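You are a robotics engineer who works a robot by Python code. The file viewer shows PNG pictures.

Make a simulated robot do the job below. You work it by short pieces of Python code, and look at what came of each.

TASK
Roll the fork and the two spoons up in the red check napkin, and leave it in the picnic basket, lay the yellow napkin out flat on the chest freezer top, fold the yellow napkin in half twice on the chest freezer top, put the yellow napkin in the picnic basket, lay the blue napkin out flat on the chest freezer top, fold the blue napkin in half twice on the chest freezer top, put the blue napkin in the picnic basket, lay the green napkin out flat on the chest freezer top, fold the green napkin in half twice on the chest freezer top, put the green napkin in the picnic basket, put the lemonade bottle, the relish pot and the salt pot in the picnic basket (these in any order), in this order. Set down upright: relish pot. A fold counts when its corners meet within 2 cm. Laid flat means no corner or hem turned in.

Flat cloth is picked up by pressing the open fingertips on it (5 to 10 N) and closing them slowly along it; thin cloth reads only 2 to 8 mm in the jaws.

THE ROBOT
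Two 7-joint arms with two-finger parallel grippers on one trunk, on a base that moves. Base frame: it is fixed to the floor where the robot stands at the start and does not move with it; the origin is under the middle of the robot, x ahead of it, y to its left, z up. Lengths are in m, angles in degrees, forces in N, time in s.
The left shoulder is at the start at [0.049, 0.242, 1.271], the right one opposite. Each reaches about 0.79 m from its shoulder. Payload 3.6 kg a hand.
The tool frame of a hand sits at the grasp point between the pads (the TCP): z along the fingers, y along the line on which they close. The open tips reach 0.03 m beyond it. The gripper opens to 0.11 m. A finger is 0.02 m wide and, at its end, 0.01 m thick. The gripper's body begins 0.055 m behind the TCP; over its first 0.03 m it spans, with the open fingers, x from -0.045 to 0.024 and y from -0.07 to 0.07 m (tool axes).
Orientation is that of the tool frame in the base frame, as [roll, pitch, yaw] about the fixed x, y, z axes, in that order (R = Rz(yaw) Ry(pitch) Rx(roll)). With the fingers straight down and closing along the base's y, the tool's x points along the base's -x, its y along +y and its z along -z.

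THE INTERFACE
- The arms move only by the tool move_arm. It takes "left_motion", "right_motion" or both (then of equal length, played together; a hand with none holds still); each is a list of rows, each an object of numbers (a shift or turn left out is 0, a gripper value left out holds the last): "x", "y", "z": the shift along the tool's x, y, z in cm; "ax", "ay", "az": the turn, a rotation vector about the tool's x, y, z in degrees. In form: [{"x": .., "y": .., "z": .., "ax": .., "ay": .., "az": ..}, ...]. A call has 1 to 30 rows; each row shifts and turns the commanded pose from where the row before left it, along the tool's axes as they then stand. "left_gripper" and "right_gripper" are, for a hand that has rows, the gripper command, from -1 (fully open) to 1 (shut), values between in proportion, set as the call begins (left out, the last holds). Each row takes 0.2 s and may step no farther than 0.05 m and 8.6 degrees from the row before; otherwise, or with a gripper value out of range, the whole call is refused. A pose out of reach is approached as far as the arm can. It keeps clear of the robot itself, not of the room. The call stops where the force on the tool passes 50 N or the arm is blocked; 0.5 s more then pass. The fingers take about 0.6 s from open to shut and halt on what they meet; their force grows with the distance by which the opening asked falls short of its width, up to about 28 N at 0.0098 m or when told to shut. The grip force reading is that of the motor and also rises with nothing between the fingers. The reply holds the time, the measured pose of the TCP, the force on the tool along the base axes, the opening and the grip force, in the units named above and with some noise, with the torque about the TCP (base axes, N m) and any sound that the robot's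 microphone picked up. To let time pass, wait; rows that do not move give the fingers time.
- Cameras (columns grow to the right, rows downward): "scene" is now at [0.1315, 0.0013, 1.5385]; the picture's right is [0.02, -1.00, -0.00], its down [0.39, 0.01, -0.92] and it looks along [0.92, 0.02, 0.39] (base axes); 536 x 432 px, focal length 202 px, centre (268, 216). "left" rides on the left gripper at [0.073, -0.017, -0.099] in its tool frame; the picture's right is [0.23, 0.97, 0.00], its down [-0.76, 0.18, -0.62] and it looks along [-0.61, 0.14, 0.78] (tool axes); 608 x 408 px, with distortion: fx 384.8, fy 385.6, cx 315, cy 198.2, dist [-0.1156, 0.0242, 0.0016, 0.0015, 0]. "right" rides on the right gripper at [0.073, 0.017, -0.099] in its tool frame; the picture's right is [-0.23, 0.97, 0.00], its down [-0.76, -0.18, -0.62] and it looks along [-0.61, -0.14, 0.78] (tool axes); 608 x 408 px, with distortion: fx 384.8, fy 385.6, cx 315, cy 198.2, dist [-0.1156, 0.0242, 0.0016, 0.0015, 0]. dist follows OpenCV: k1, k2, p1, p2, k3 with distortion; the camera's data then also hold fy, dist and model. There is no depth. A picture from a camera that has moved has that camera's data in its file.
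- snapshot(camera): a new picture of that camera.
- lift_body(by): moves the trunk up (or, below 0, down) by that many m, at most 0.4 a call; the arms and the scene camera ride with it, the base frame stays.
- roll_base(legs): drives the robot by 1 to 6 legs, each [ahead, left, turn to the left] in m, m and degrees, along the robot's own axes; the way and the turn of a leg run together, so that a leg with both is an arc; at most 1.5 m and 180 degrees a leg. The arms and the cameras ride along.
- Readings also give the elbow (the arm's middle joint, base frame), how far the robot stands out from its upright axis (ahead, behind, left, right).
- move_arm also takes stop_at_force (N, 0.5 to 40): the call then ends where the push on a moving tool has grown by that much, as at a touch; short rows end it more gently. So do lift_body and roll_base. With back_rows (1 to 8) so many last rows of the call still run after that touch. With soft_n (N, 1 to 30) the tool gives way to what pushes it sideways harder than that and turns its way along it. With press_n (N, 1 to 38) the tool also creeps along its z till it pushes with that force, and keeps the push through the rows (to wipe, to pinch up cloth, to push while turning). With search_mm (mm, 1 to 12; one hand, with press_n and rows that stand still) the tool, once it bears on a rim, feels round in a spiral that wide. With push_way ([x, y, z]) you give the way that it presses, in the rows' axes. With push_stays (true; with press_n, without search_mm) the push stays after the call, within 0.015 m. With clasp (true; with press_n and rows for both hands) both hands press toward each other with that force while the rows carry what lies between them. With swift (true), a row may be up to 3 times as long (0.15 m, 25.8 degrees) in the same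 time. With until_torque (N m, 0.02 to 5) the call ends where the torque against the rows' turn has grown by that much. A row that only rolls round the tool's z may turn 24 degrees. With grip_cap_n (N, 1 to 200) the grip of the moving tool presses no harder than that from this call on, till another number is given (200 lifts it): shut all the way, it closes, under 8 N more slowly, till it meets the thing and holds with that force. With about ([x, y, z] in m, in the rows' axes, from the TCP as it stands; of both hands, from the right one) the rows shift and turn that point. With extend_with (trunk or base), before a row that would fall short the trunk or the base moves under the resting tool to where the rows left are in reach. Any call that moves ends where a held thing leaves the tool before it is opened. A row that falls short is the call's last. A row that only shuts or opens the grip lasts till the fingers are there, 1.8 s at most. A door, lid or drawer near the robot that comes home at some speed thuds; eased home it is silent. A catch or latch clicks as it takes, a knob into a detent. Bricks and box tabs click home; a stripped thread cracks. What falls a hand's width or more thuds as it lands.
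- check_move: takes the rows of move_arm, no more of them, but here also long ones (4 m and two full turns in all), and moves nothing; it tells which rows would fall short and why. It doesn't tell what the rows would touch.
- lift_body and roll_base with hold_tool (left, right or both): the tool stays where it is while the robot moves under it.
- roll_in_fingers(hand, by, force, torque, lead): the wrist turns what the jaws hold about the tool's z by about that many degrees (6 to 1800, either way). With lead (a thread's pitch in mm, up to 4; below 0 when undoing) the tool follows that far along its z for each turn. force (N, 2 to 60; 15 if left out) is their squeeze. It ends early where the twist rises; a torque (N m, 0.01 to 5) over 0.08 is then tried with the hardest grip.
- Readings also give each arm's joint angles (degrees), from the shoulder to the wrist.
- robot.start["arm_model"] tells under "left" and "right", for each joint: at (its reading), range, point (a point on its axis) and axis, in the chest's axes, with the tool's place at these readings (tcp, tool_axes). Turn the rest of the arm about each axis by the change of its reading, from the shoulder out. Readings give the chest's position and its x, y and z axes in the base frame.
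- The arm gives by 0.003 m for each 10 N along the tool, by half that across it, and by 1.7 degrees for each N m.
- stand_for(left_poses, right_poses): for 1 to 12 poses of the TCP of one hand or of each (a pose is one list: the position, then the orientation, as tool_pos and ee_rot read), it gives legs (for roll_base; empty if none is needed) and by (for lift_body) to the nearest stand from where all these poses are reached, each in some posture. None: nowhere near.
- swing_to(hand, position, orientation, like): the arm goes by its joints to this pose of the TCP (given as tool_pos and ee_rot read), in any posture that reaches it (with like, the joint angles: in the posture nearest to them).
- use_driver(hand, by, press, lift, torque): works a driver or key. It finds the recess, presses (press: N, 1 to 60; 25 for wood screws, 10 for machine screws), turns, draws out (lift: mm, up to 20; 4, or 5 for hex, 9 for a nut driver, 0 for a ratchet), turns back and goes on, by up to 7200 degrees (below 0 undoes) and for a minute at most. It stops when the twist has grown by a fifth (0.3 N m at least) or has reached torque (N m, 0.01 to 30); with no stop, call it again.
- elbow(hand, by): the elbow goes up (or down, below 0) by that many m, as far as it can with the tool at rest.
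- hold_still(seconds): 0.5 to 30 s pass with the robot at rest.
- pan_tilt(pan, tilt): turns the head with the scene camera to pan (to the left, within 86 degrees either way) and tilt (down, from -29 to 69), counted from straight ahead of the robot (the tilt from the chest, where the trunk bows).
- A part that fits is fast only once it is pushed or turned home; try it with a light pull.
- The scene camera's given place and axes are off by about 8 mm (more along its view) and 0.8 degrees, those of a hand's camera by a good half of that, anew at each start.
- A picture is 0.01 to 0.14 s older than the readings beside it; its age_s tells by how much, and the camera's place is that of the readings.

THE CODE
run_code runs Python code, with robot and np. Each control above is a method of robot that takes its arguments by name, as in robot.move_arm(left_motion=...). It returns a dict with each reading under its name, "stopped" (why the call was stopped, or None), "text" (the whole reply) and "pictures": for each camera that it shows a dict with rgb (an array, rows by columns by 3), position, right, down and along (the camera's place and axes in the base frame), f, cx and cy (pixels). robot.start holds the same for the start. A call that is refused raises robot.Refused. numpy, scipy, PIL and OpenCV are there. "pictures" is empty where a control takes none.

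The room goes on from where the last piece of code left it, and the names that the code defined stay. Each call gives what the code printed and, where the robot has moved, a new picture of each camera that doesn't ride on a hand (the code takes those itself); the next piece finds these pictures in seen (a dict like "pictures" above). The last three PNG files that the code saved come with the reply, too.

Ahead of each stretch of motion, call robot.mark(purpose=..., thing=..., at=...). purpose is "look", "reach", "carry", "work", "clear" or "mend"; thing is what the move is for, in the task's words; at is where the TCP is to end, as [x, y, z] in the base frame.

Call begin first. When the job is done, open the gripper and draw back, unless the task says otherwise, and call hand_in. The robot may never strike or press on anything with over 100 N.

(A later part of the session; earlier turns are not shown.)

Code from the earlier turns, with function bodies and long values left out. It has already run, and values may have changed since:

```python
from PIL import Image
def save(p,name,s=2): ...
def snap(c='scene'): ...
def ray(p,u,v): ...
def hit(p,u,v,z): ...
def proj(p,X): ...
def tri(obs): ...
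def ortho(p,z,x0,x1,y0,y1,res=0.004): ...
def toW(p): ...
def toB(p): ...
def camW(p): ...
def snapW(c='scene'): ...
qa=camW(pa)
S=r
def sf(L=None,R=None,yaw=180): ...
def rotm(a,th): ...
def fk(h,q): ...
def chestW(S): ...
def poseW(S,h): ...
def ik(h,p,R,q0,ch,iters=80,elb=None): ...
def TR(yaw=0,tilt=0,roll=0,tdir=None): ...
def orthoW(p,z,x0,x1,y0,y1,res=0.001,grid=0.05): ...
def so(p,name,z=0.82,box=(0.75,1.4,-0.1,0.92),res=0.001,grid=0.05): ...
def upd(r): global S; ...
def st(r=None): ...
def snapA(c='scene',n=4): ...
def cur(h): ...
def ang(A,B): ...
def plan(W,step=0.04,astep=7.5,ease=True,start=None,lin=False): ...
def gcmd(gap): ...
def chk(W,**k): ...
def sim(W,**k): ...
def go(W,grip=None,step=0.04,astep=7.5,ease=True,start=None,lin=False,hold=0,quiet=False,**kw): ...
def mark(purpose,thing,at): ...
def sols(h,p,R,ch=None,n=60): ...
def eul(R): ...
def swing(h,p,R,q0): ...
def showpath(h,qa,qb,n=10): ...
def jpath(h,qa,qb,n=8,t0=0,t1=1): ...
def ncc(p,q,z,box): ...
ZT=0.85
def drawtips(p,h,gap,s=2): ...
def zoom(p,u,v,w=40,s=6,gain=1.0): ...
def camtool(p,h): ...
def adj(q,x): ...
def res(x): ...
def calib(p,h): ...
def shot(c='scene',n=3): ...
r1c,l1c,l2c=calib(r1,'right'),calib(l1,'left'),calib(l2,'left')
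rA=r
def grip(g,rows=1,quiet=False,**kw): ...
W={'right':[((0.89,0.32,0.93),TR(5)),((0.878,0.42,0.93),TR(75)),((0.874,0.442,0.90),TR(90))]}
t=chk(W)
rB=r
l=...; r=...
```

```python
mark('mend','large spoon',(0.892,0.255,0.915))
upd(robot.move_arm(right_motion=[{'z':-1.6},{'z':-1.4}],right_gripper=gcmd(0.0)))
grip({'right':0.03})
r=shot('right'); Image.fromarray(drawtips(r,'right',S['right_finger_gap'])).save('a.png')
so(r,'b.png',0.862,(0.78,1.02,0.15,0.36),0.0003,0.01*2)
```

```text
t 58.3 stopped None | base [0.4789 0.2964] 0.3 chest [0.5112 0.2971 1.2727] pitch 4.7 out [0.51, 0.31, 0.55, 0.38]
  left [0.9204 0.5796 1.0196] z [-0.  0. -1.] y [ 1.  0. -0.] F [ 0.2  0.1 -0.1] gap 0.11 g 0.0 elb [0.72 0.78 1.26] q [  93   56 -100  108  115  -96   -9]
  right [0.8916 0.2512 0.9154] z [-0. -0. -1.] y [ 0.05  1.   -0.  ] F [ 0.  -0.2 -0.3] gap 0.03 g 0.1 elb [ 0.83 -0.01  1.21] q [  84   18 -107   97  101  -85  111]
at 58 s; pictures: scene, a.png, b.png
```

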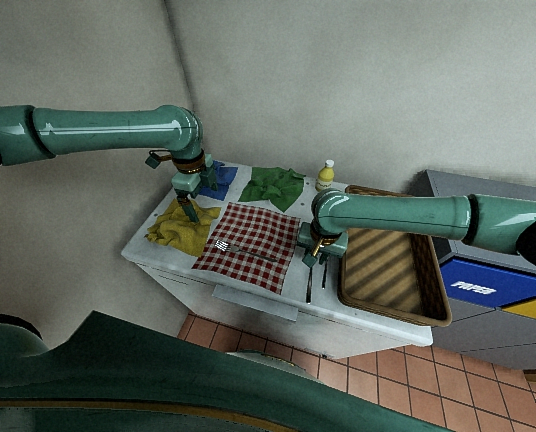

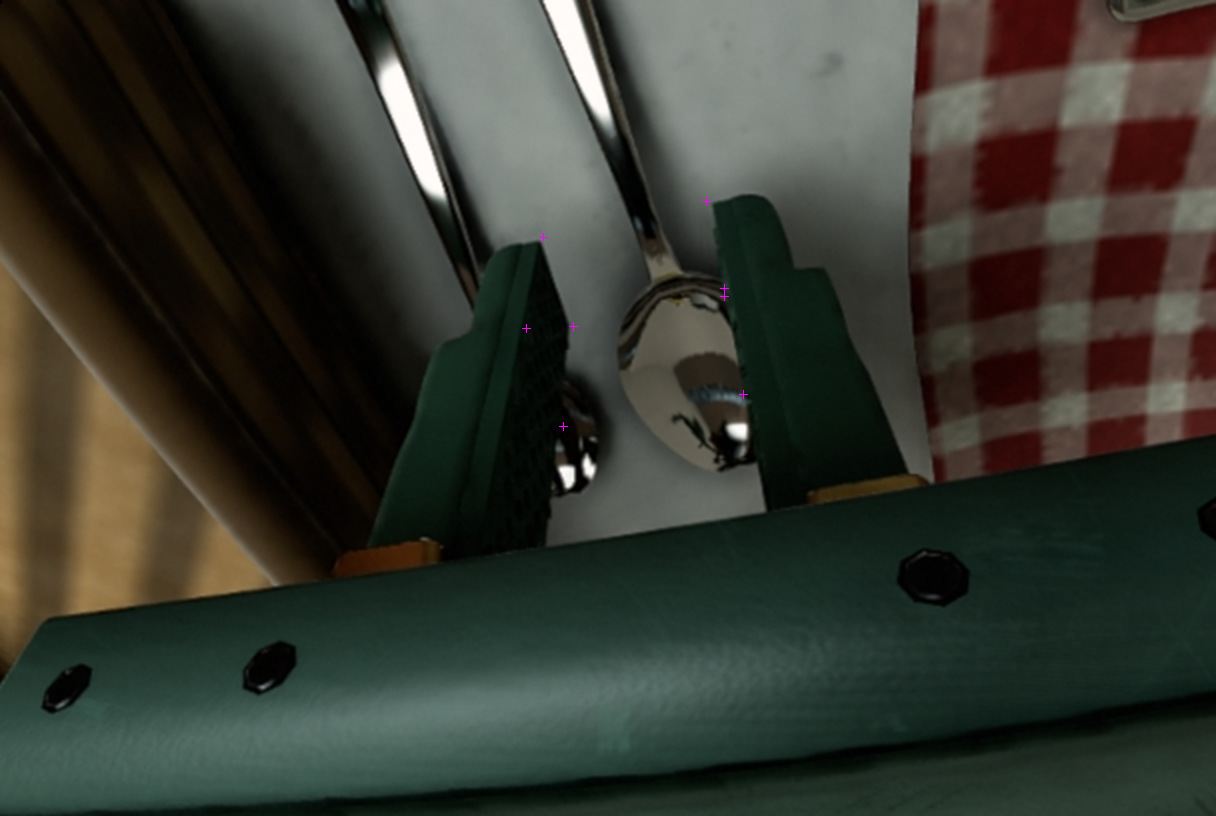

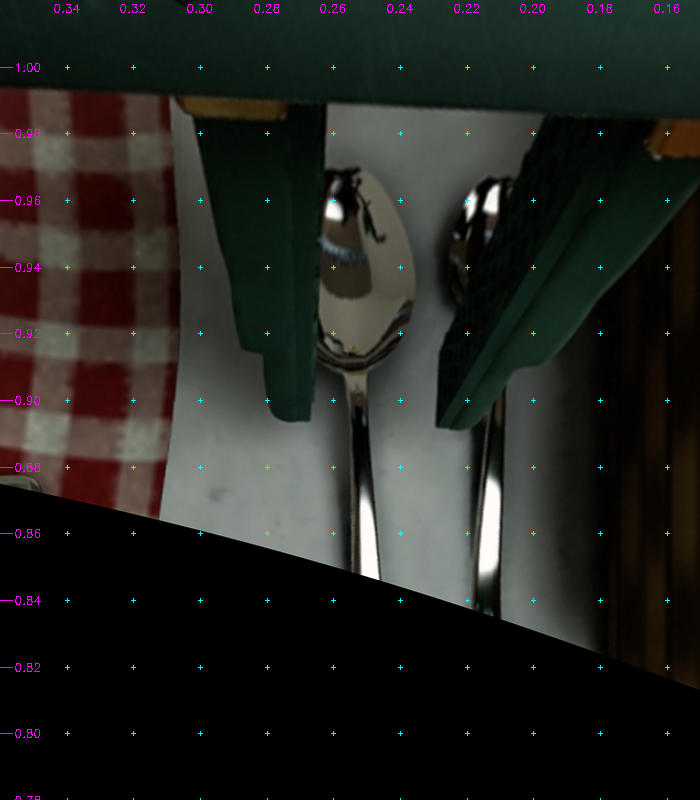

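```python
mark('reach','large spoon',(0.878,0.2515,0.885))
go({'right':[((0.879,0.2515,0.905),TR(2)),((0.878,0.2515,0.885),None)]},step=0.012,quiet=True,stop_at_force=5)
grip({'right':0})
if S['right_finger_gap']>0.003:
    mark('carry','large spoon',(0.861,0.455,0.895))
    go({'right':[((0.878,0.253,0.925),TR(2)),((0.876,0.30,0.945),TR(15)),((0.864,0.435,0.935),TR(80)),((0.861,0.455,0.905),TR(90))]})
    r=shot('right'); save(r,'a.png',2); l=shot('left'); save(l,'b.png',2)
```

```text
>> ["right joints allow a turn about the tool's z of: [60.0, -280.0]", 'stops so far: 1']
t 62.0 stopped None | base [0.4789 0.2964] 0.3 chest [0.5113 0.297  1.2727] pitch 4.7 out [0.51, 0.31, 0.55, 0.38]
  left [0.9205 0.5796 1.0193] z [-0.  0. -1.] y [ 1.  0. -0.] F [ 0.2  0.2 -0.4] gap 0.11 g 0.1 elb [0.72 0.78 1.26] q [  93   56 -100  108  115  -96   -9]
  right [0.8776 0.2511 0.8846] z [ 0.01  0.   -1.  ] y [-0.03  1.    0.  ] F [-0.1 -0.2  0.1] gap 0.0061 g 16.9 elb [ 0.83 -0.01  1.18] q [  80   18 -108   97   95  -82  107]
  >> ["right joints allow a turn about the tool's z of: [160.0, -190.0]", 'stops so far: 1']
t 65.4 stopped None | base [0.4789 0.2964] 0.2 chest [0.5113 0.2969 1.2727] pitch 4.7 out [0.51, 0.31, 0.55, 0.31]
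  left [0.9205 0.5794 1.0194] z [-0.  0. -1.] y [ 1.  0. -0.] F [ 0.4  0.1 -0.1] gap 0.11 g 0.0 elb [0.72 0.78 1.26] q [  93   56 -100  108  115  -96   -9]
  right [0.8607 0.4554 0.9059] z [-0.  0. -1.] y [-1. -0.  0.] F [ 0.  -0.2 -0.7] gap 0.0061 g 17.3 elb [0.8  0.18 1.16] q [ 73 -18 -99  62 101 -94  21]
at 65 s; pictures: scene, a.png, b.png
```

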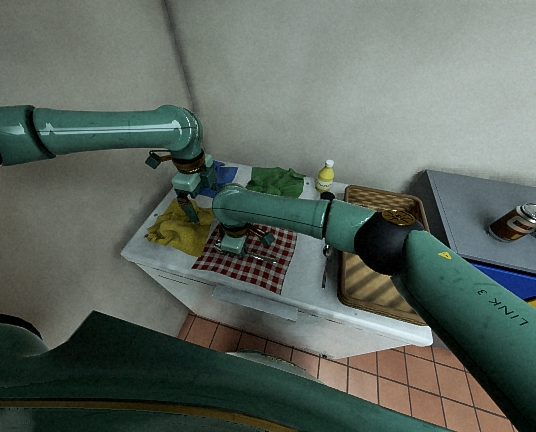

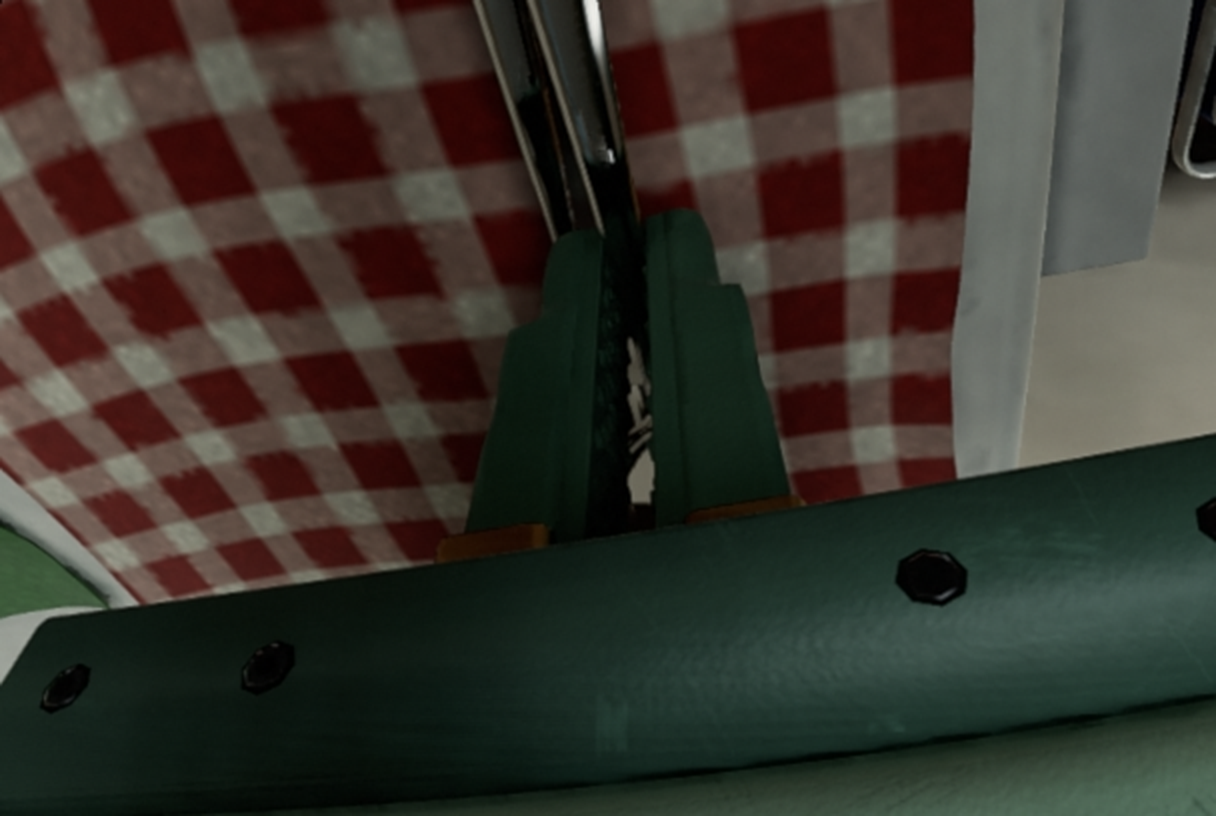

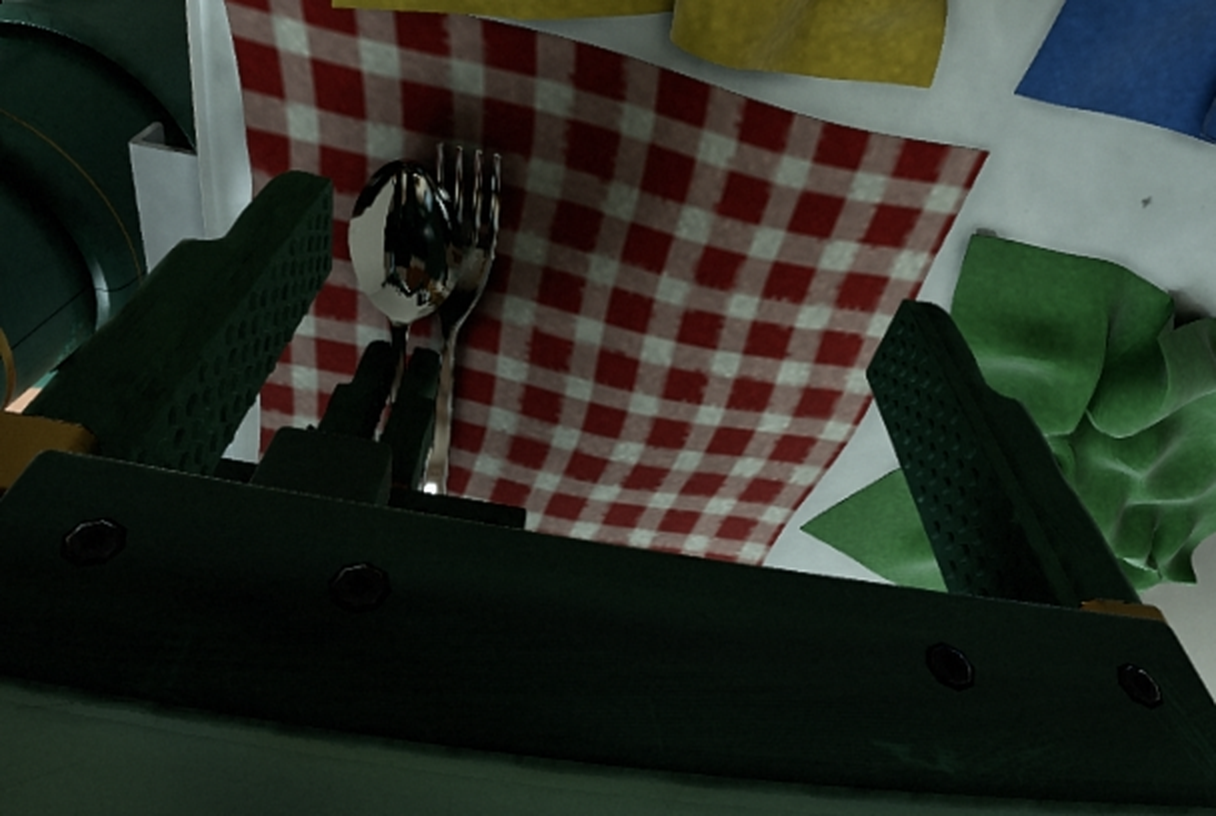

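```python
go({'right':[((0.861,0.455,0.891),None)]},step=0.005,quiet=True,stop_at_force=1.5); print(cur('right')[0])
mark('clear','large spoon',(0.861,0.45,0.93))
grip({'right':0.016},quiet=True)
mark('reach','teaspoon',(0.895,0.212,0.884))
go({'right':[((0.861,0.452,0.93),TR(88)),((0.88,0.28,0.96),TR(15)),((0.885,0.225,0.94),TR(-3))]},grip={'right':0.02})
r=shot('right'); Image.fromarray(drawtips(r,'right',S['right_finger_gap'])).save('a.png')
so(r,'b.png',0.860,(0.78,1.02,0.12,0.33),0.0003,0.02)
l=shot('left'); so(l,'c.png',ZT+0.005,(0.74,1.1,0.3,0.66),0.0005)
```

```text
>> ["right joints allow a turn about the tool's z of: [160.0, -190.0]", 'stops so far: 1', "stopped in row 4 (right hand): the force on the tool changed by as much as was asked; the commanded pose now lies on the row's line, as far along as the tool got"]
[0.8611 0.4556 0.892 ]
  >> ["right joints allow a turn about the tool's z of: [60.0, -290.0]", 'stops so far: 1']
t 71.1 stopped None | base [0.4789 0.2964] 0.3 chest [0.5113 0.2972 1.2727] pitch 4.7 out [0.51, 0.31, 0.55, 0.41]
  left [0.9204 0.5797 1.0193] z [-0.  0. -1.] y [ 1.  0. -0.] F [ 0.2  0.3 -0.5] gap 0.11 g 0.1 elb [0.72 0.78 1.26] q [  93   56 -100  108  115  -96   -9]
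  right [0.8858 0.2257 0.9394] z [-0.01  0.   -1.  ] y [0.05 1.   0.  ] F [ 0.1  0.3 -0.4] gap 0.0199 g 0.1 elb [ 0.83 -0.04  1.22] q [  87   24 -107  104  103  -86  111]
at 71 s; pictures: scene, a.png, b.png, c.png
```

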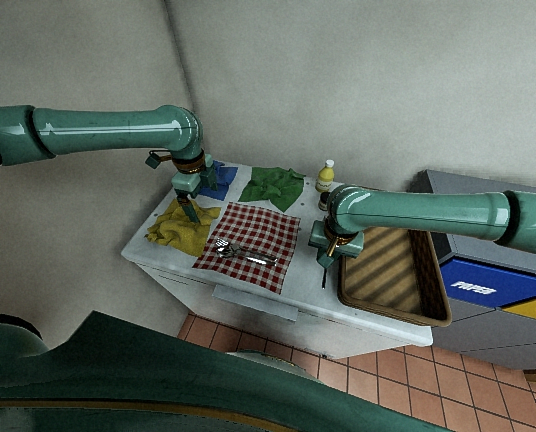

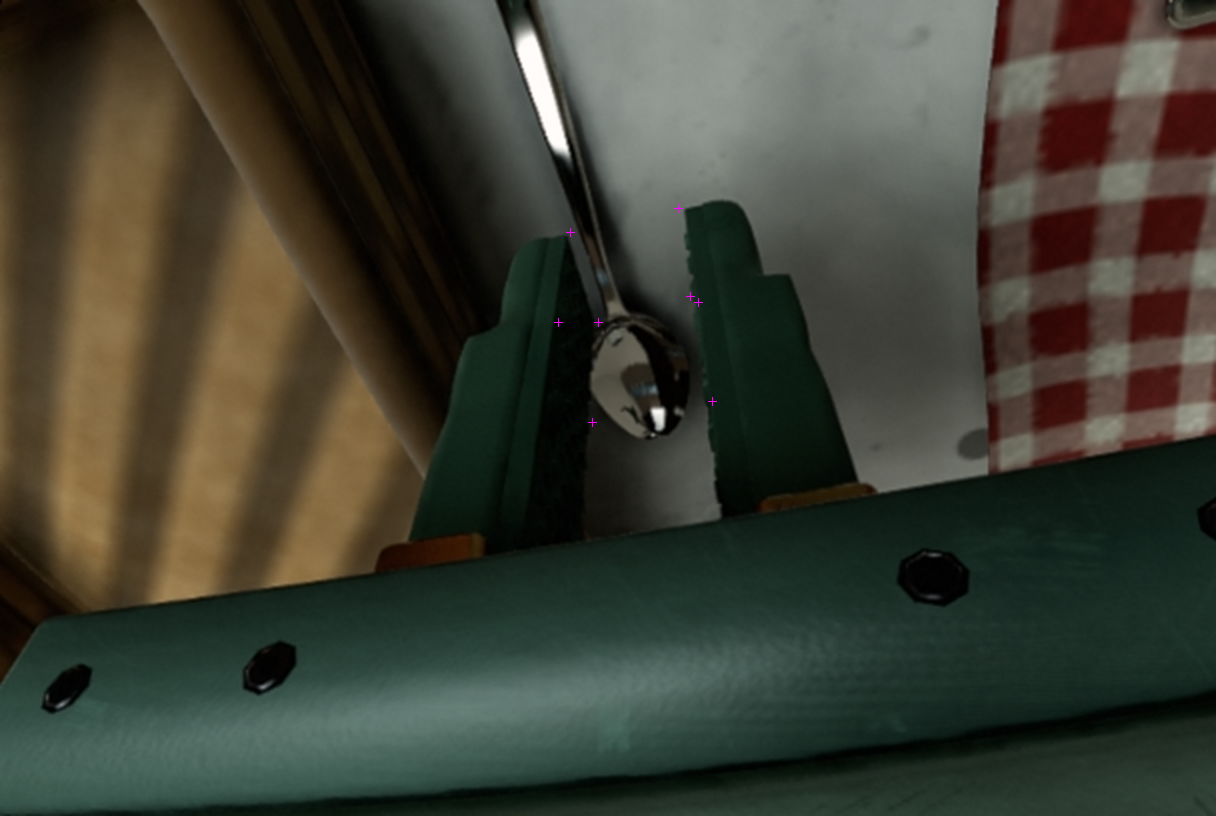

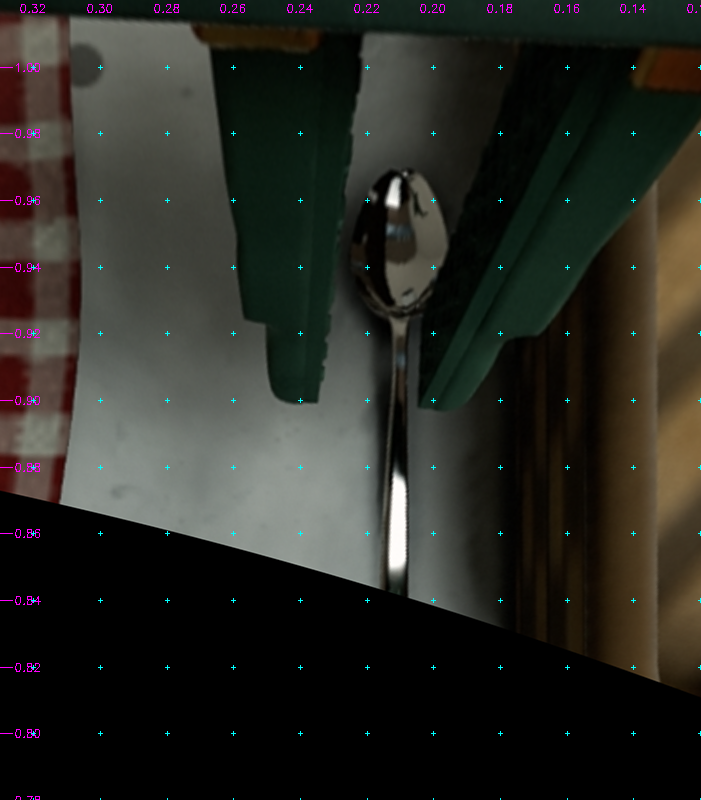

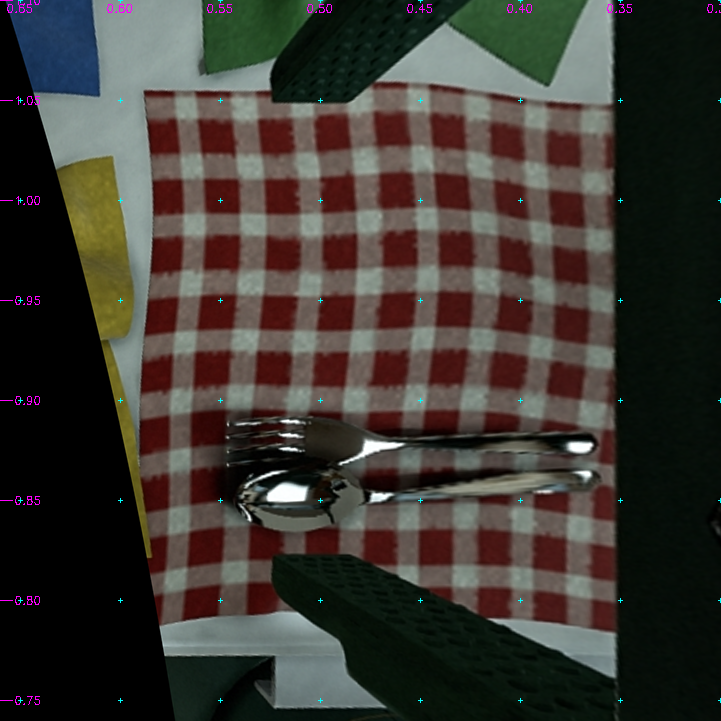

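```python
rC=r
for z in (0.90,0.91,0.92,0.93,0.94):
    print(z,[hit(p,u/2,v/2,z)[:2] for p,u,v in [(rC,140,0),(rC,420,470),(rB,0,300),(rB,245,585),(r1c,0,165),(r1c,330,550)]], 'outer',hit(rC,235/2,0,z)[:2],hit(rC,440/2,410/2,z)[:2])
```

```text
0.9 [array([0.8165, 0.158 ]), array([0.9295, 0.1586]), array([0.8554, 0.1465]), array([0.9339, 0.146 ]), array([0.8153, 0.1497]), array([0.9692, 0.1552])] outer [0.8221 0.1739] [0.9135 0.1714]
0.91 [array([0.8166, 0.1642]), array([0.9214, 0.1648]), array([0.8526, 0.1579]), array([0.9238, 0.1574]), array([0.8146, 0.1593]), array([0.9597, 0.1645])] outer [0.8218 0.179 ] [0.9065 0.1767]
0.92 [array([0.8167, 0.1704]), array([0.9132, 0.171 ]), array([0.8497, 0.1693]), array([0.9136, 0.1688]), array([0.8138, 0.1689]), array([0.9502, 0.1738])] outer [0.8216 0.184 ] [0.8995 0.1819]
0.93 [array([0.8169, 0.1767]), array([0.905 , 0.1772]), array([0.8469, 0.1806]), array([0.9034, 0.1802]), array([0.8131, 0.1785]), array([0.9407, 0.1831])] outer [0.8213 0.1891] [0.8925 0.1872]
0.94 [array([0.817 , 0.1829]), array([0.8969, 0.1834]), array([0.8441, 0.192 ]), array([0.8932, 0.1916]), array([0.8124, 0.1881]), array([0.9313, 0.1924])] outer [0.821  0.1942] [0.8855 0.1924]
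at 71 s; pictures: none, as the robot has not moved
```

```python
def tip(p,R): return np.array(p,float)-0.03*R[:,2]
def tipof(h):
    p,R=cur(h); return p+0.03*R[:,2]
Ra=TR(0,10,tdir=-90)
go({'right':[(tip((0.896,0.2125,0.88),Ra),Ra),(tip((0.896,0.2105,0.8555),Ra),Ra)]},step=0.015,quiet=True,stop_at_force=4); print(tipof('right'))
if not S['stopped']:
  grip({'right':0})
  if S['right_finger_gap']>0.002:
    Rb=TR(90,10,tdir=0)
    mark('carry','teaspoon',(0.866,0.445,0.897))
    go({'right':[(tip((0.896,0.218,0.90),Ra),Ra),(tip((0.885,0.31,0.915),TR(15,10,tdir=-75)),TR(15,10,tdir=-75)),(tip((0.869,0.425,0.905),Rb),TR(80,10,tdir=-10)),(tip((0.867,0.447,0.882),Rb),Rb)]})
    r=shot('right'); save(r,'a.png',2); l=shot('left'); save(l,'b.png',2)
```

```text
>> ["right joints allow a turn about the tool's z of: [60.0, -280.0]", 'stops so far: 1']
[0.8962 0.2097 0.8558]
t 75.0 stopped None | base [0.4789 0.2964] 0.3 chest [0.5113 0.297  1.2727] pitch 4.7 out [0.51, 0.31, 0.55, 0.37]
  left [0.9205 0.5796 1.0193] z [-0.  0. -1.] y [ 1.  0. -0.] F [ 0.2  0.2 -0.1] gap 0.11 g 0.0 elb [0.72 0.78 1.26] q [  93   56 -100  108  115  -96   -9]
  right [0.896  0.215  0.8849] z [ 0.   -0.18 -0.98] y [-0.    0.98 -0.18] F [0.3 0.6 0.1] gap 0.0055 g 17.3 elb [ 0.83 -0.    1.2 ] q [  83   16 -112   93  102  -90  109]
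  >> ["right joints allow a turn about the tool's z of: [140.0, -200.0]", 'stops so far: 1']
t 78.6 stopped None | base [0.4789 0.2964] 0.2 chest [0.5112 0.2971 1.2727] pitch 4.7 out [0.51, 0.31, 0.55, 0.31]
  left [0.9205 0.5795 1.0193] z [-0.  0. -1.] y [ 1.  0. -0.] F [0.2 0.1 0.1] gap 0.11 g 0.0 elb [0.72 0.78 1.26] q [  93   56 -100  108  115  -96   -9]
  right [0.8626 0.4478 0.9118] z [ 0.18  0.   -0.98] y [-0.98  0.   -0.18] F [ 0.1 -0.1 -0.4] gap 0.0055 g 16.8 elb [0.81 0.17 1.17] q [  76  -15 -103   72   92  -93   32]
at 79 s; pictures: scene, a.png, b.png
```

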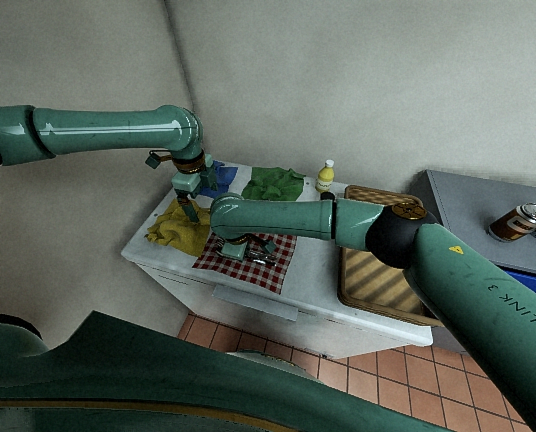

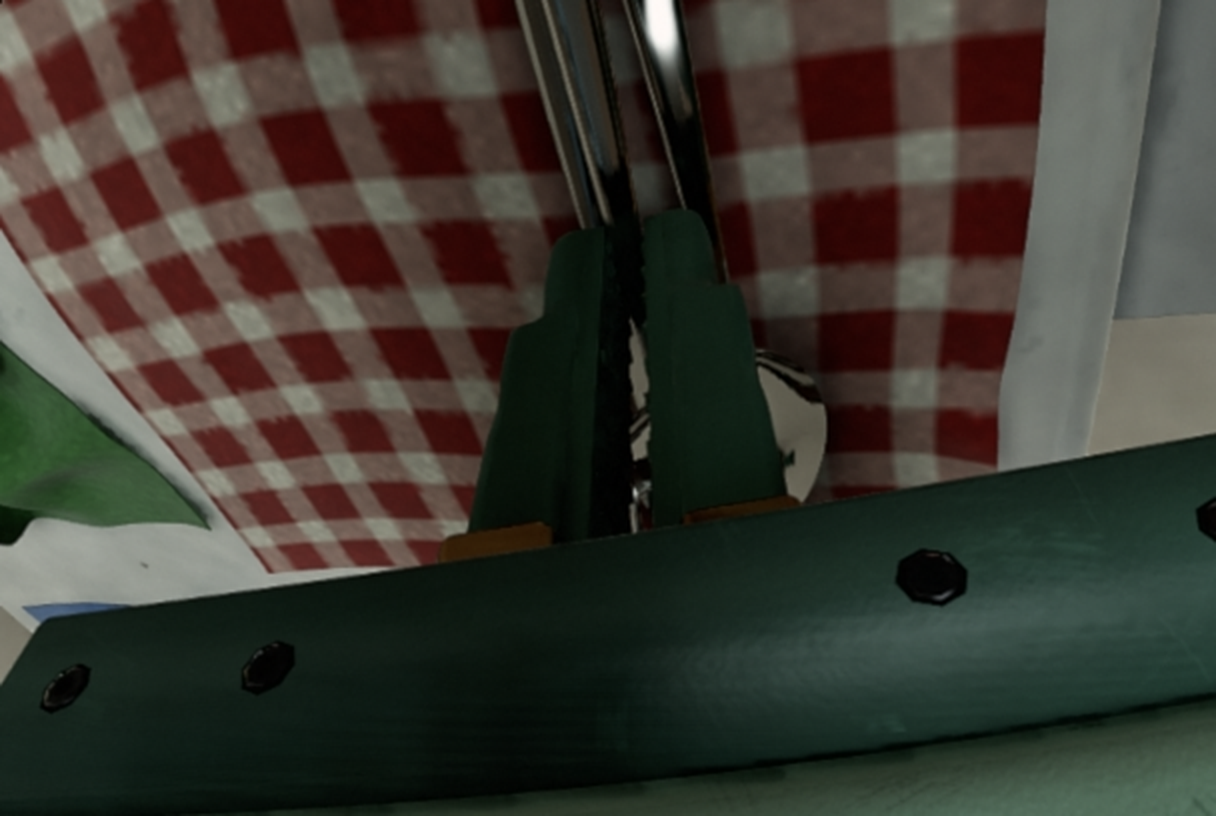

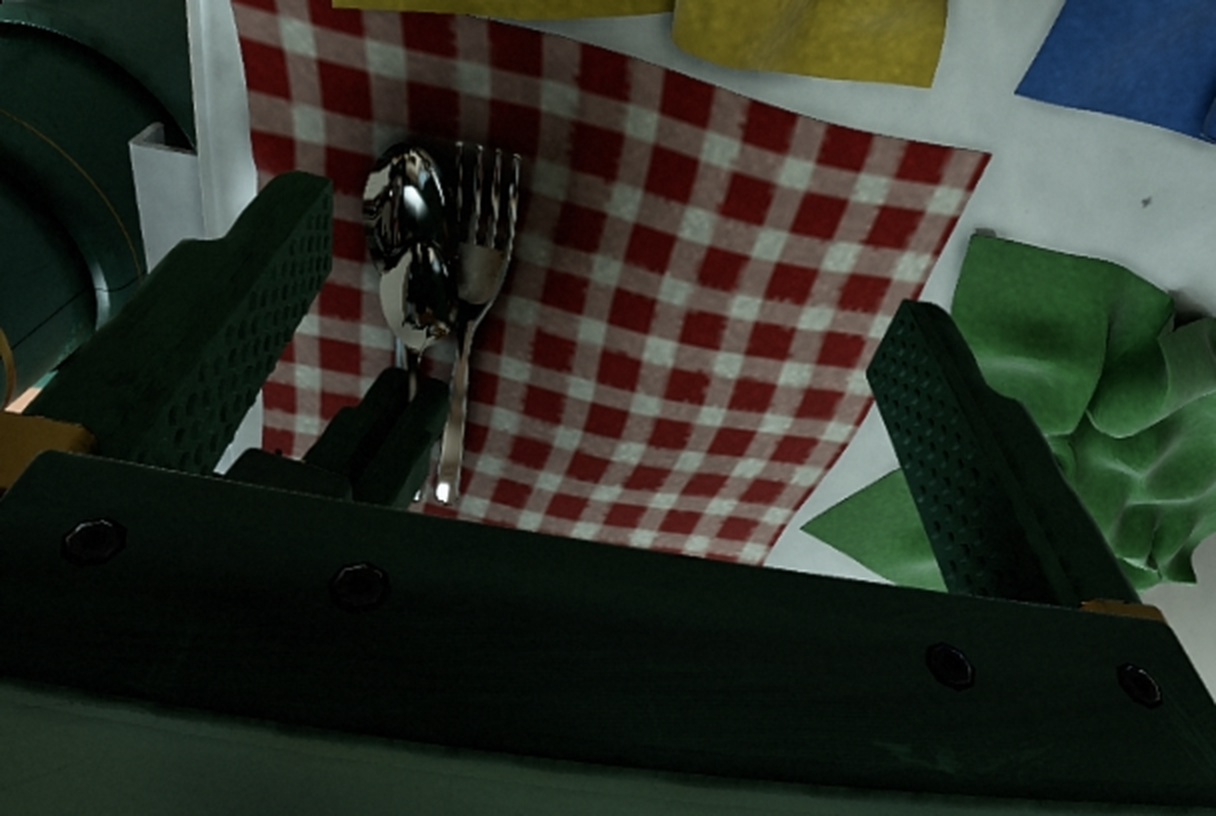

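```python
go({'right':[(tip((0.867,0.447,0.864),Rb),Rb)]},step=0.005,quiet=True,stop_at_force=1.5); print(tipof('right'))
mark('clear','teaspoon',(0.86,0.44,0.93))
grip({'right':0.014},quiet=True)
pr_,Rr_=cur('right')
W={'right':[(pr_+[-0.006,0,0.035],Rr_),((0.80,0.345,0.93),TR(90))],'left':[((0.90,0.575,1.0),None),((0.80,0.565,0.93),TR(-90))]}
chk(W); sim(W)
Rl=TR(-90,10,tdir=90)
W['left'][1]=(tip((0.80,0.565,0.90),Rl),Rl)
chk(W); sim(W)
```

```text
>> ["right joints allow a turn about the tool's z of: [140.0, -200.0]", 'stops so far: 1', "stopped in row 5 (right hand): the force on the tool changed by as much as was asked; the commanded pose now lies on the row's line, as far along as the tool got"]
  !! right off by [-0.0003 -0.0001  0.0041]
[0.8668 0.447  0.8681]
rows 6 | every row is in reach
right err 0.0 q [  79.    4. -103.  102.  100.  -96.   41.] elb [0.83 0.06 1.18]
left err 0.0 q [  80.   64. -106.  129.   90.  -85.    4.] elb [0.68 0.81 1.22]
rows 6 | every row is in reach
right err 0.0 q [  79.    4. -103.  102.  100.  -96.   41.] elb [0.83 0.06 1.18]
left err 0.0 q [  83.   56. -111.  129.   92.  -97.   18.] elb [0.72 0.78 1.22]
at 81 s; pictures: scene
```

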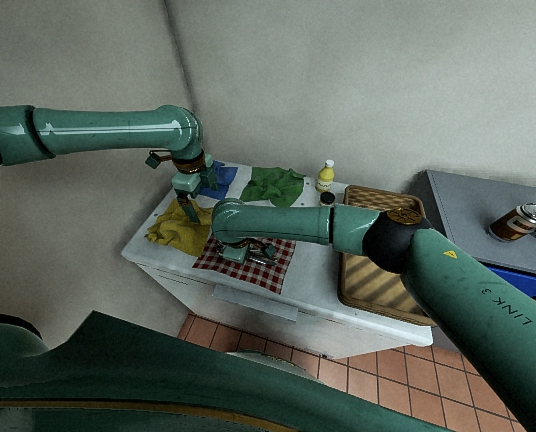

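```python
q3=snapA()
print([hit(q3,u/2,v/2,0) for u,v in [(377,628),(357,668)]],[hit(q3,u/2,v/2,0.85) for u,v in [(244,508),(393,318)]])
# wall corner line from two stands
for p,uvs in [(q3,[(330/2,0),(385/2,200/2)]),(qa,[(170/3,5/3),(405/3,520/3)])]:
    o,d1=ray(p,*uvs[0]);o,d2=ray(p,*uvs[1]); print(o[:2],d1[1]/d1[0],d2[1]/d2[0])
Image.fromarray(zoom(q3,180,310,50,8)).save('a.png')
```

```text
[array([0.7611, 0.8928, 0.    ]), array([0.644 , 0.8952, 0.    ])] [array([0.7666, 0.8303, 0.85  ]), array([1.2584, 0.837 , 0.85  ])]
[0.6083 0.3193] 0.6976011253277353 0.6980456494676609
[0.3255 0.0815] 0.7337145553816549 0.7414259057588465
at 81 s; pictures: a.png
```

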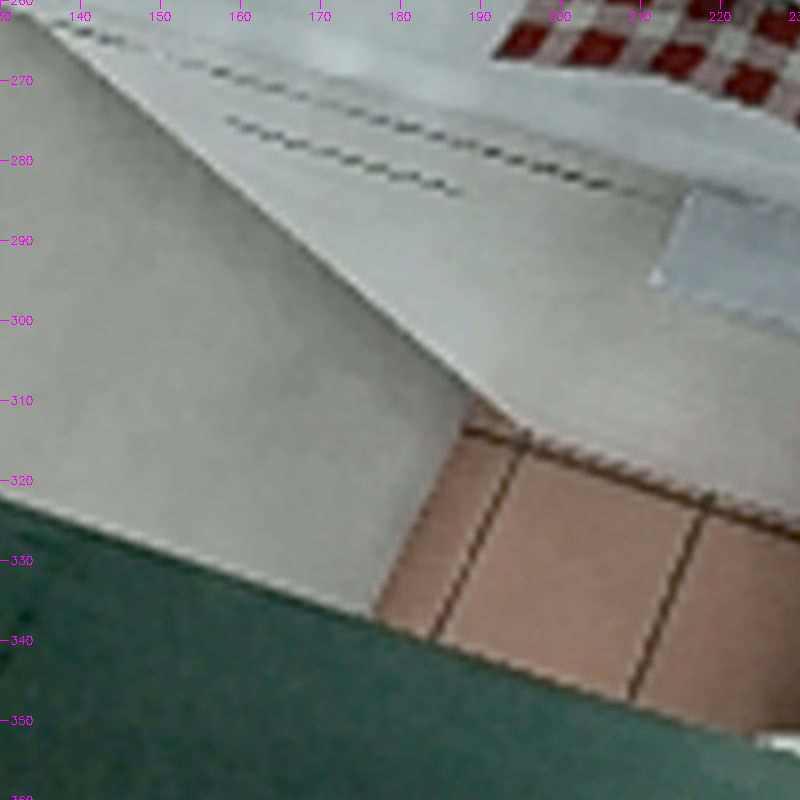

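```python
Rl=TR(-90,5,tdir=90)
W={'right':[(pr_+[-0.006,0,0.035],Rr_),((0.80,0.345,0.925),TR(90))],'left':[((0.90,0.575,1.0),None),(tip((0.80,0.562,0.895),Rl),Rl)]}
sim(W)
mark('reach','red check napkin',(0.797,0.34,0.882))
go(W,grip={'left':0.03,'right':0.014})
r=shot('right');l=shot('left')
Image.fromarray(np.concatenate([orthoW(l,ZT+0.002,0.74,1.0,0.28,0.64,0.0005,0.02),orthoW(r,ZT+0.002,0.74,1.0,0.28,0.64,0.0005,0.02)],1)).save('a.png')
```

```text
right err 0.0 q [  78.    4. -103.  102.   99.  -95.   41.] elb [0.83 0.06 1.18]
left err 0.0 q [  81.   59. -109.  128.   90.  -91.   12.] elb [0.7  0.79 1.22]
  >> ["left joints allow a turn about the tool's z of: [180.0, -160.0]", "right joints allow a turn about the tool's z of: [130.0, -210.0]", 'stops so far: 1']
t 82.7 stopped None | base [0.4789 0.2964] 0.3 chest [0.5112 0.2974 1.2727] pitch 4.7 out [0.42, 0.31, 0.56, 0.3]
  left [0.8004 0.5599 0.9254] z [-0.    0.08 -1.  ] y [ 1.  0. -0.] F [ 0.1  0.3 -0.3] gap 0.0296 g 0.0 elb [0.7  0.8  1.22] q [  80   60 -108  129   90  -91   11]
  right [0.7997 0.3453 0.9255] z [-0.  0. -1.] y [-1. -0.  0.] F [ 0.2  0.2 -0.1] gap 0.0145 g 0.0 elb [0.83 0.06 1.18] q [  79    4 -104  102  100  -95   40]
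at 83 s; pictures: scene, a.png
```

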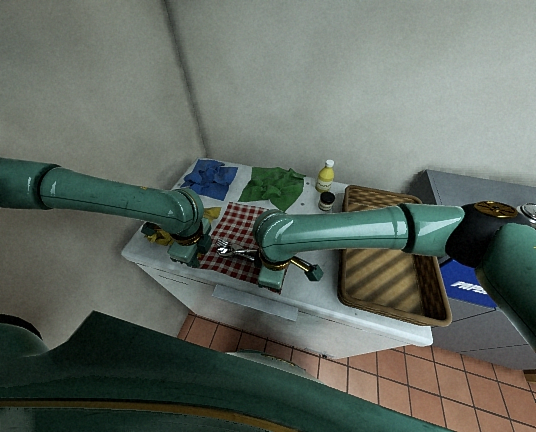

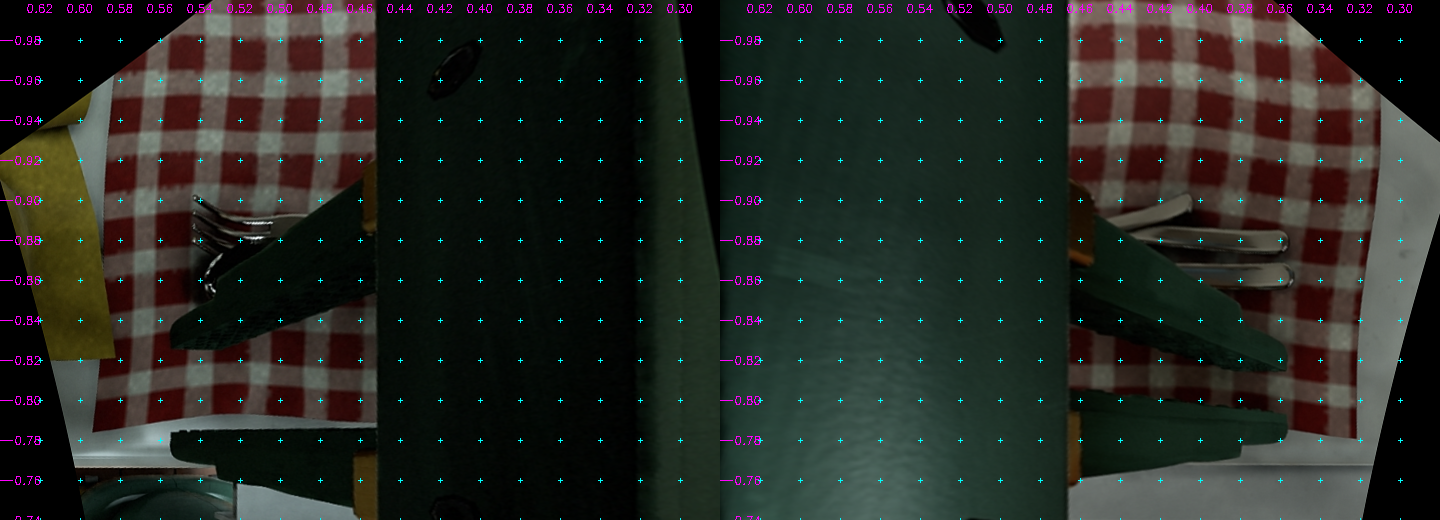

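```python
ZC=0.853
go({'right':[(tip((0.804,0.338,0.875),TR(90)),TR(90)),(tip((0.804,0.338,0.8555),TR(90)),None)],'left':[(tip((0.809,0.566,0.875),Rl),Rl),(tip((0.809,0.566,0.8565),Rl),None)]},grip={'left':0.028,'right':0.028},step=0.015)
def press(hs,n=7,rows=2,g=None,dW=None,**kw):
    a={}
    for h in hs:
        d=np.zeros(3) if dW is None else cur(h)[1].T@np.array(dW[h] if isinstance(dW,dict) else dW)*100/rows
        a[h+'_motion']=[{'x':float(d[0]),'y':float(d[1]),'z':float(d[2])}]*rows
        if g is not None: a[h+'_gripper']=gcmd(g)
    upd(robot.move_arm(**a,press_n=n,**kw))
    print('press',[(h,tipof(h),toW(S[h+'_contact_force']).round(1),S[h+'_finger_gap'],S[h+'_grip_force']) for h in hs],S['stopped'],S['time'])
mark('work','red check napkin',(0.81,0.338,0.882))
press(['left','right'],7,rows=2)
r=shot('right');l=shot('left')
def two(l,r,name='a.png',g=0.7,s=1.3):
    im=np.concatenate([l['rgb'],r['rgb']],1); im=(255*(im/255.)**g).astype(np.uint8)
    Image.fromarray(im).resize((int(im.shape[1]*s),int(im.shape[0]*s)),Image.LANCZOS).save(name)
two(l,r)
```

```text
>> ["left joints allow a turn about the tool's z of: [180.0, -160.0]", "right joints allow a turn about the tool's z of: [130.0, -210.0]", 'stops so far: 1']
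t 83.9 stopped None | base [0.4789 0.2964] 0.3 chest [0.5112 0.2971 1.2727] pitch 4.7 out [0.41, 0.31, 0.56, 0.3]
  left [0.809  0.5632 0.8856] z [ 0.01  0.09 -1.  ] y [ 1.   -0.    0.01] F [ 0.1  0.3 -0.1] gap 0.0296 g 0.0 elb [0.7  0.79 1.2 ] q [  75   57 -108  122   84  -86    8]
  right [0.8046 0.3373 0.8857] z [-0.   -0.01 -1.  ] y [-1. -0.  0.] F [-0.2  0.2 -0.2] gap 0.0283 g 0.0 elb [0.82 0.06 1.15] q [  74    5 -106   98   94  -92   37]
press [('left', array([0.8086, 0.5654, 0.8532]), array([0.5, 0.8, 4.3]), 0.0258, 0.4), ('right', array([0.805 , 0.3371, 0.8519]), array([ 0.3, -0.1,  2.6]), 0.0283, 0.0)] None 84.9
at 85 s; pictures: scene, a.png
```

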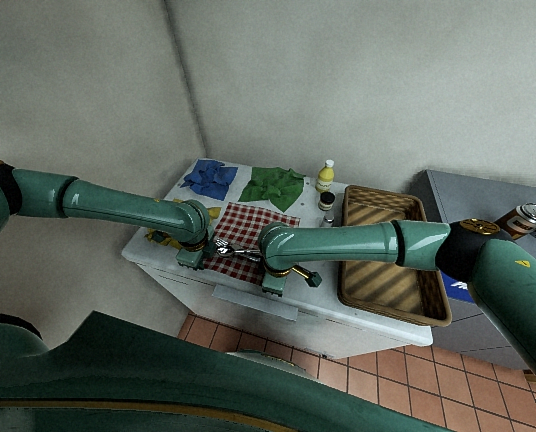

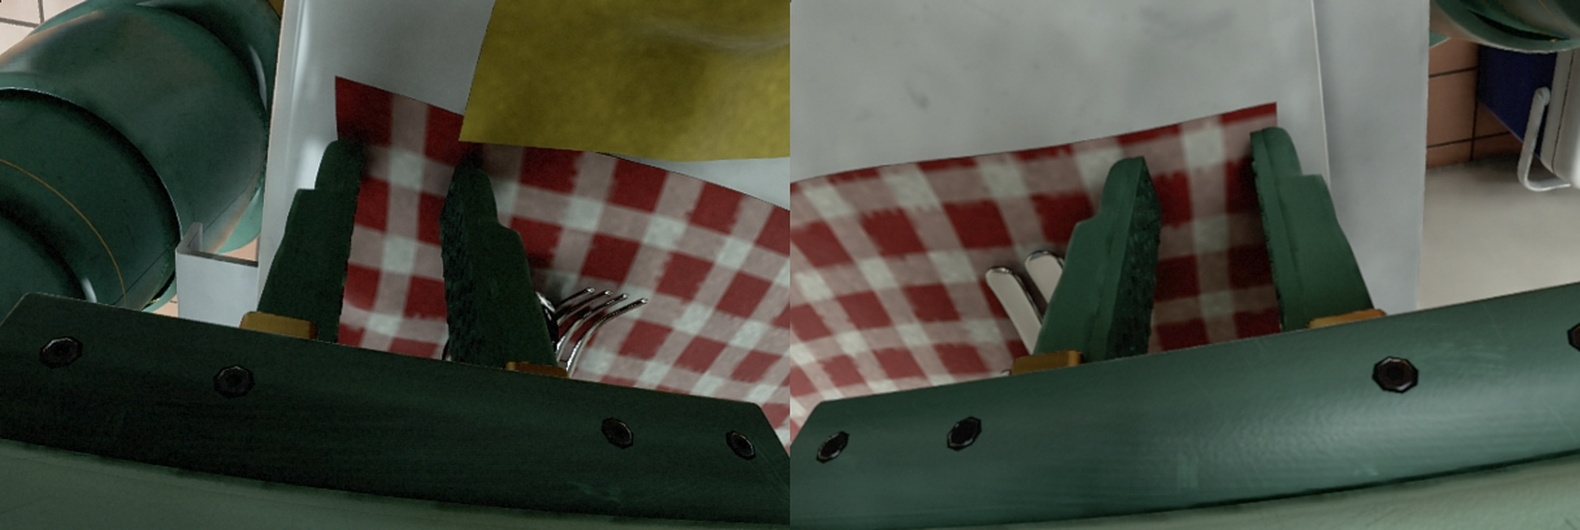

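```python
press(['left','right'],7,rows=3,g=0.015,grip_cap_n=28)
press(['left','right'],7,rows=3,g=0.0)
r=shot('right');l=shot('left');two(l,r)
```

```text
press [('left', array([0.8086, 0.5656, 0.8531]), array([0.7, 0.6, 6.5]), 0.0151, 0.2), ('right', array([0.8047, 0.3374, 0.8518]), array([-0.9, -0.2,  6.2]), 0.0151, 0.1)] None 86.8
press [('left', array([0.8085, 0.5654, 0.8531]), array([-0.1, -0.7,  6.3]), 0.0019, 28.0), ('right', array([0.8046, 0.3376, 0.8518]), array([-0.7,  1.1,  8.4]), 0.0063, 5.3)] None 92.4
at 92 s; pictures: scene, a.png
```

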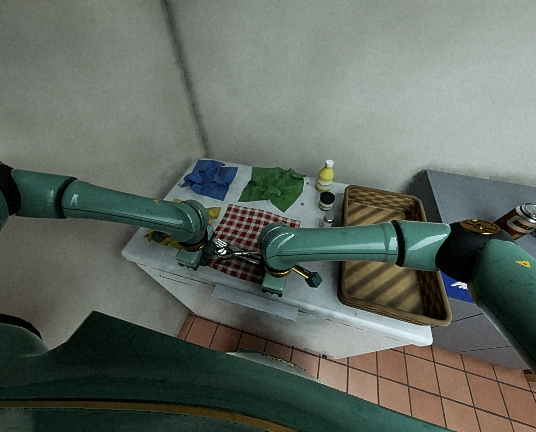

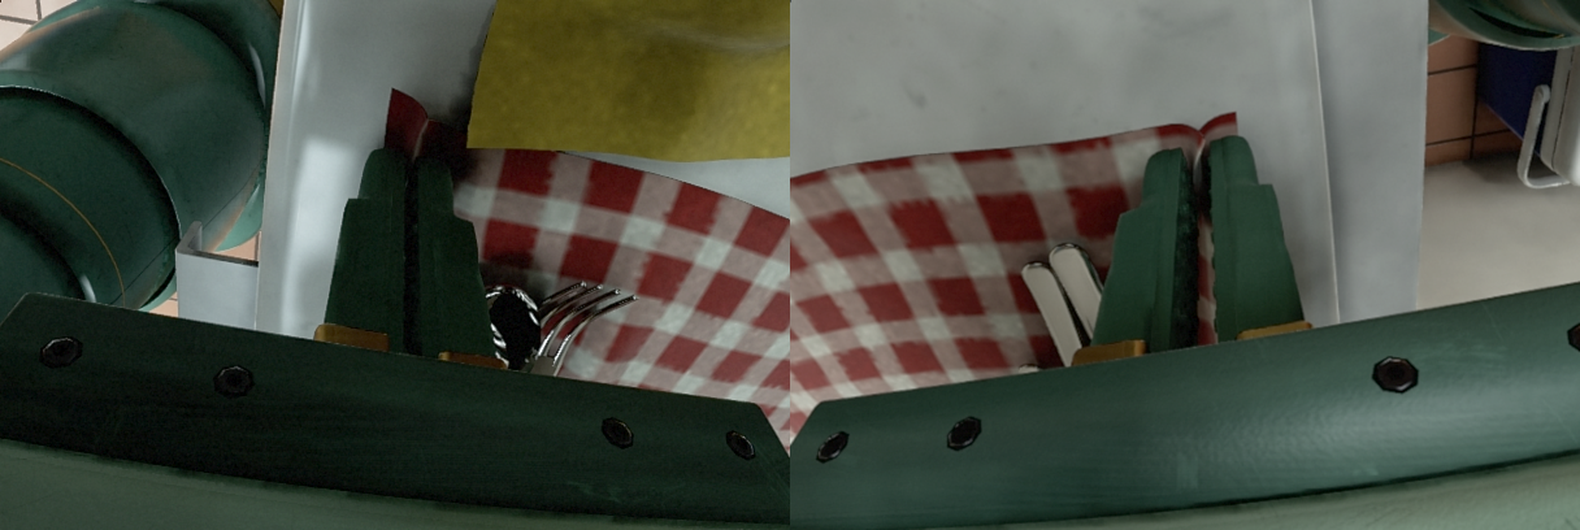

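```python
go({h:[(cur(h)[0]+[0.002,0,0.012],None)] for h in ('left','right')},grip={'left':0,'right':0},step=0.004,hold=1)
r=shot('right');l=shot('left');two(l,r)
```

```text
>> ["left joints allow a turn about the tool's z of: [180.0, -160.0]", "right joints allow a turn about the tool's z of: [130.0, -210.0]", 'stops so far: 1']
t 93.8 stopped None | base [0.4789 0.2964] 0.3 chest [0.5114 0.2971 1.2726] pitch 4.7 out [0.41, 0.31, 0.56, 0.3]
  left [0.8107 0.5638 0.892 ] z [ 0.    0.09 -1.  ] y [ 1. -0.  0.] F [ 0.3 -0.1 -0.2] gap 0.0019 g 28.0 elb [0.7  0.79 1.2 ] q [  76   57 -108  123   85  -87    8]
  right [0.8064 0.3378 0.8907] z [-0.   -0.01 -1.  ] y [-1. -0.  0.] F [-0.2  0.1 -0.3] gap 0.0019 g 27.7 elb [0.82 0.06 1.16] q [  75    5 -105   98   95  -92   37]
at 94 s; pictures: scene, a.png
```

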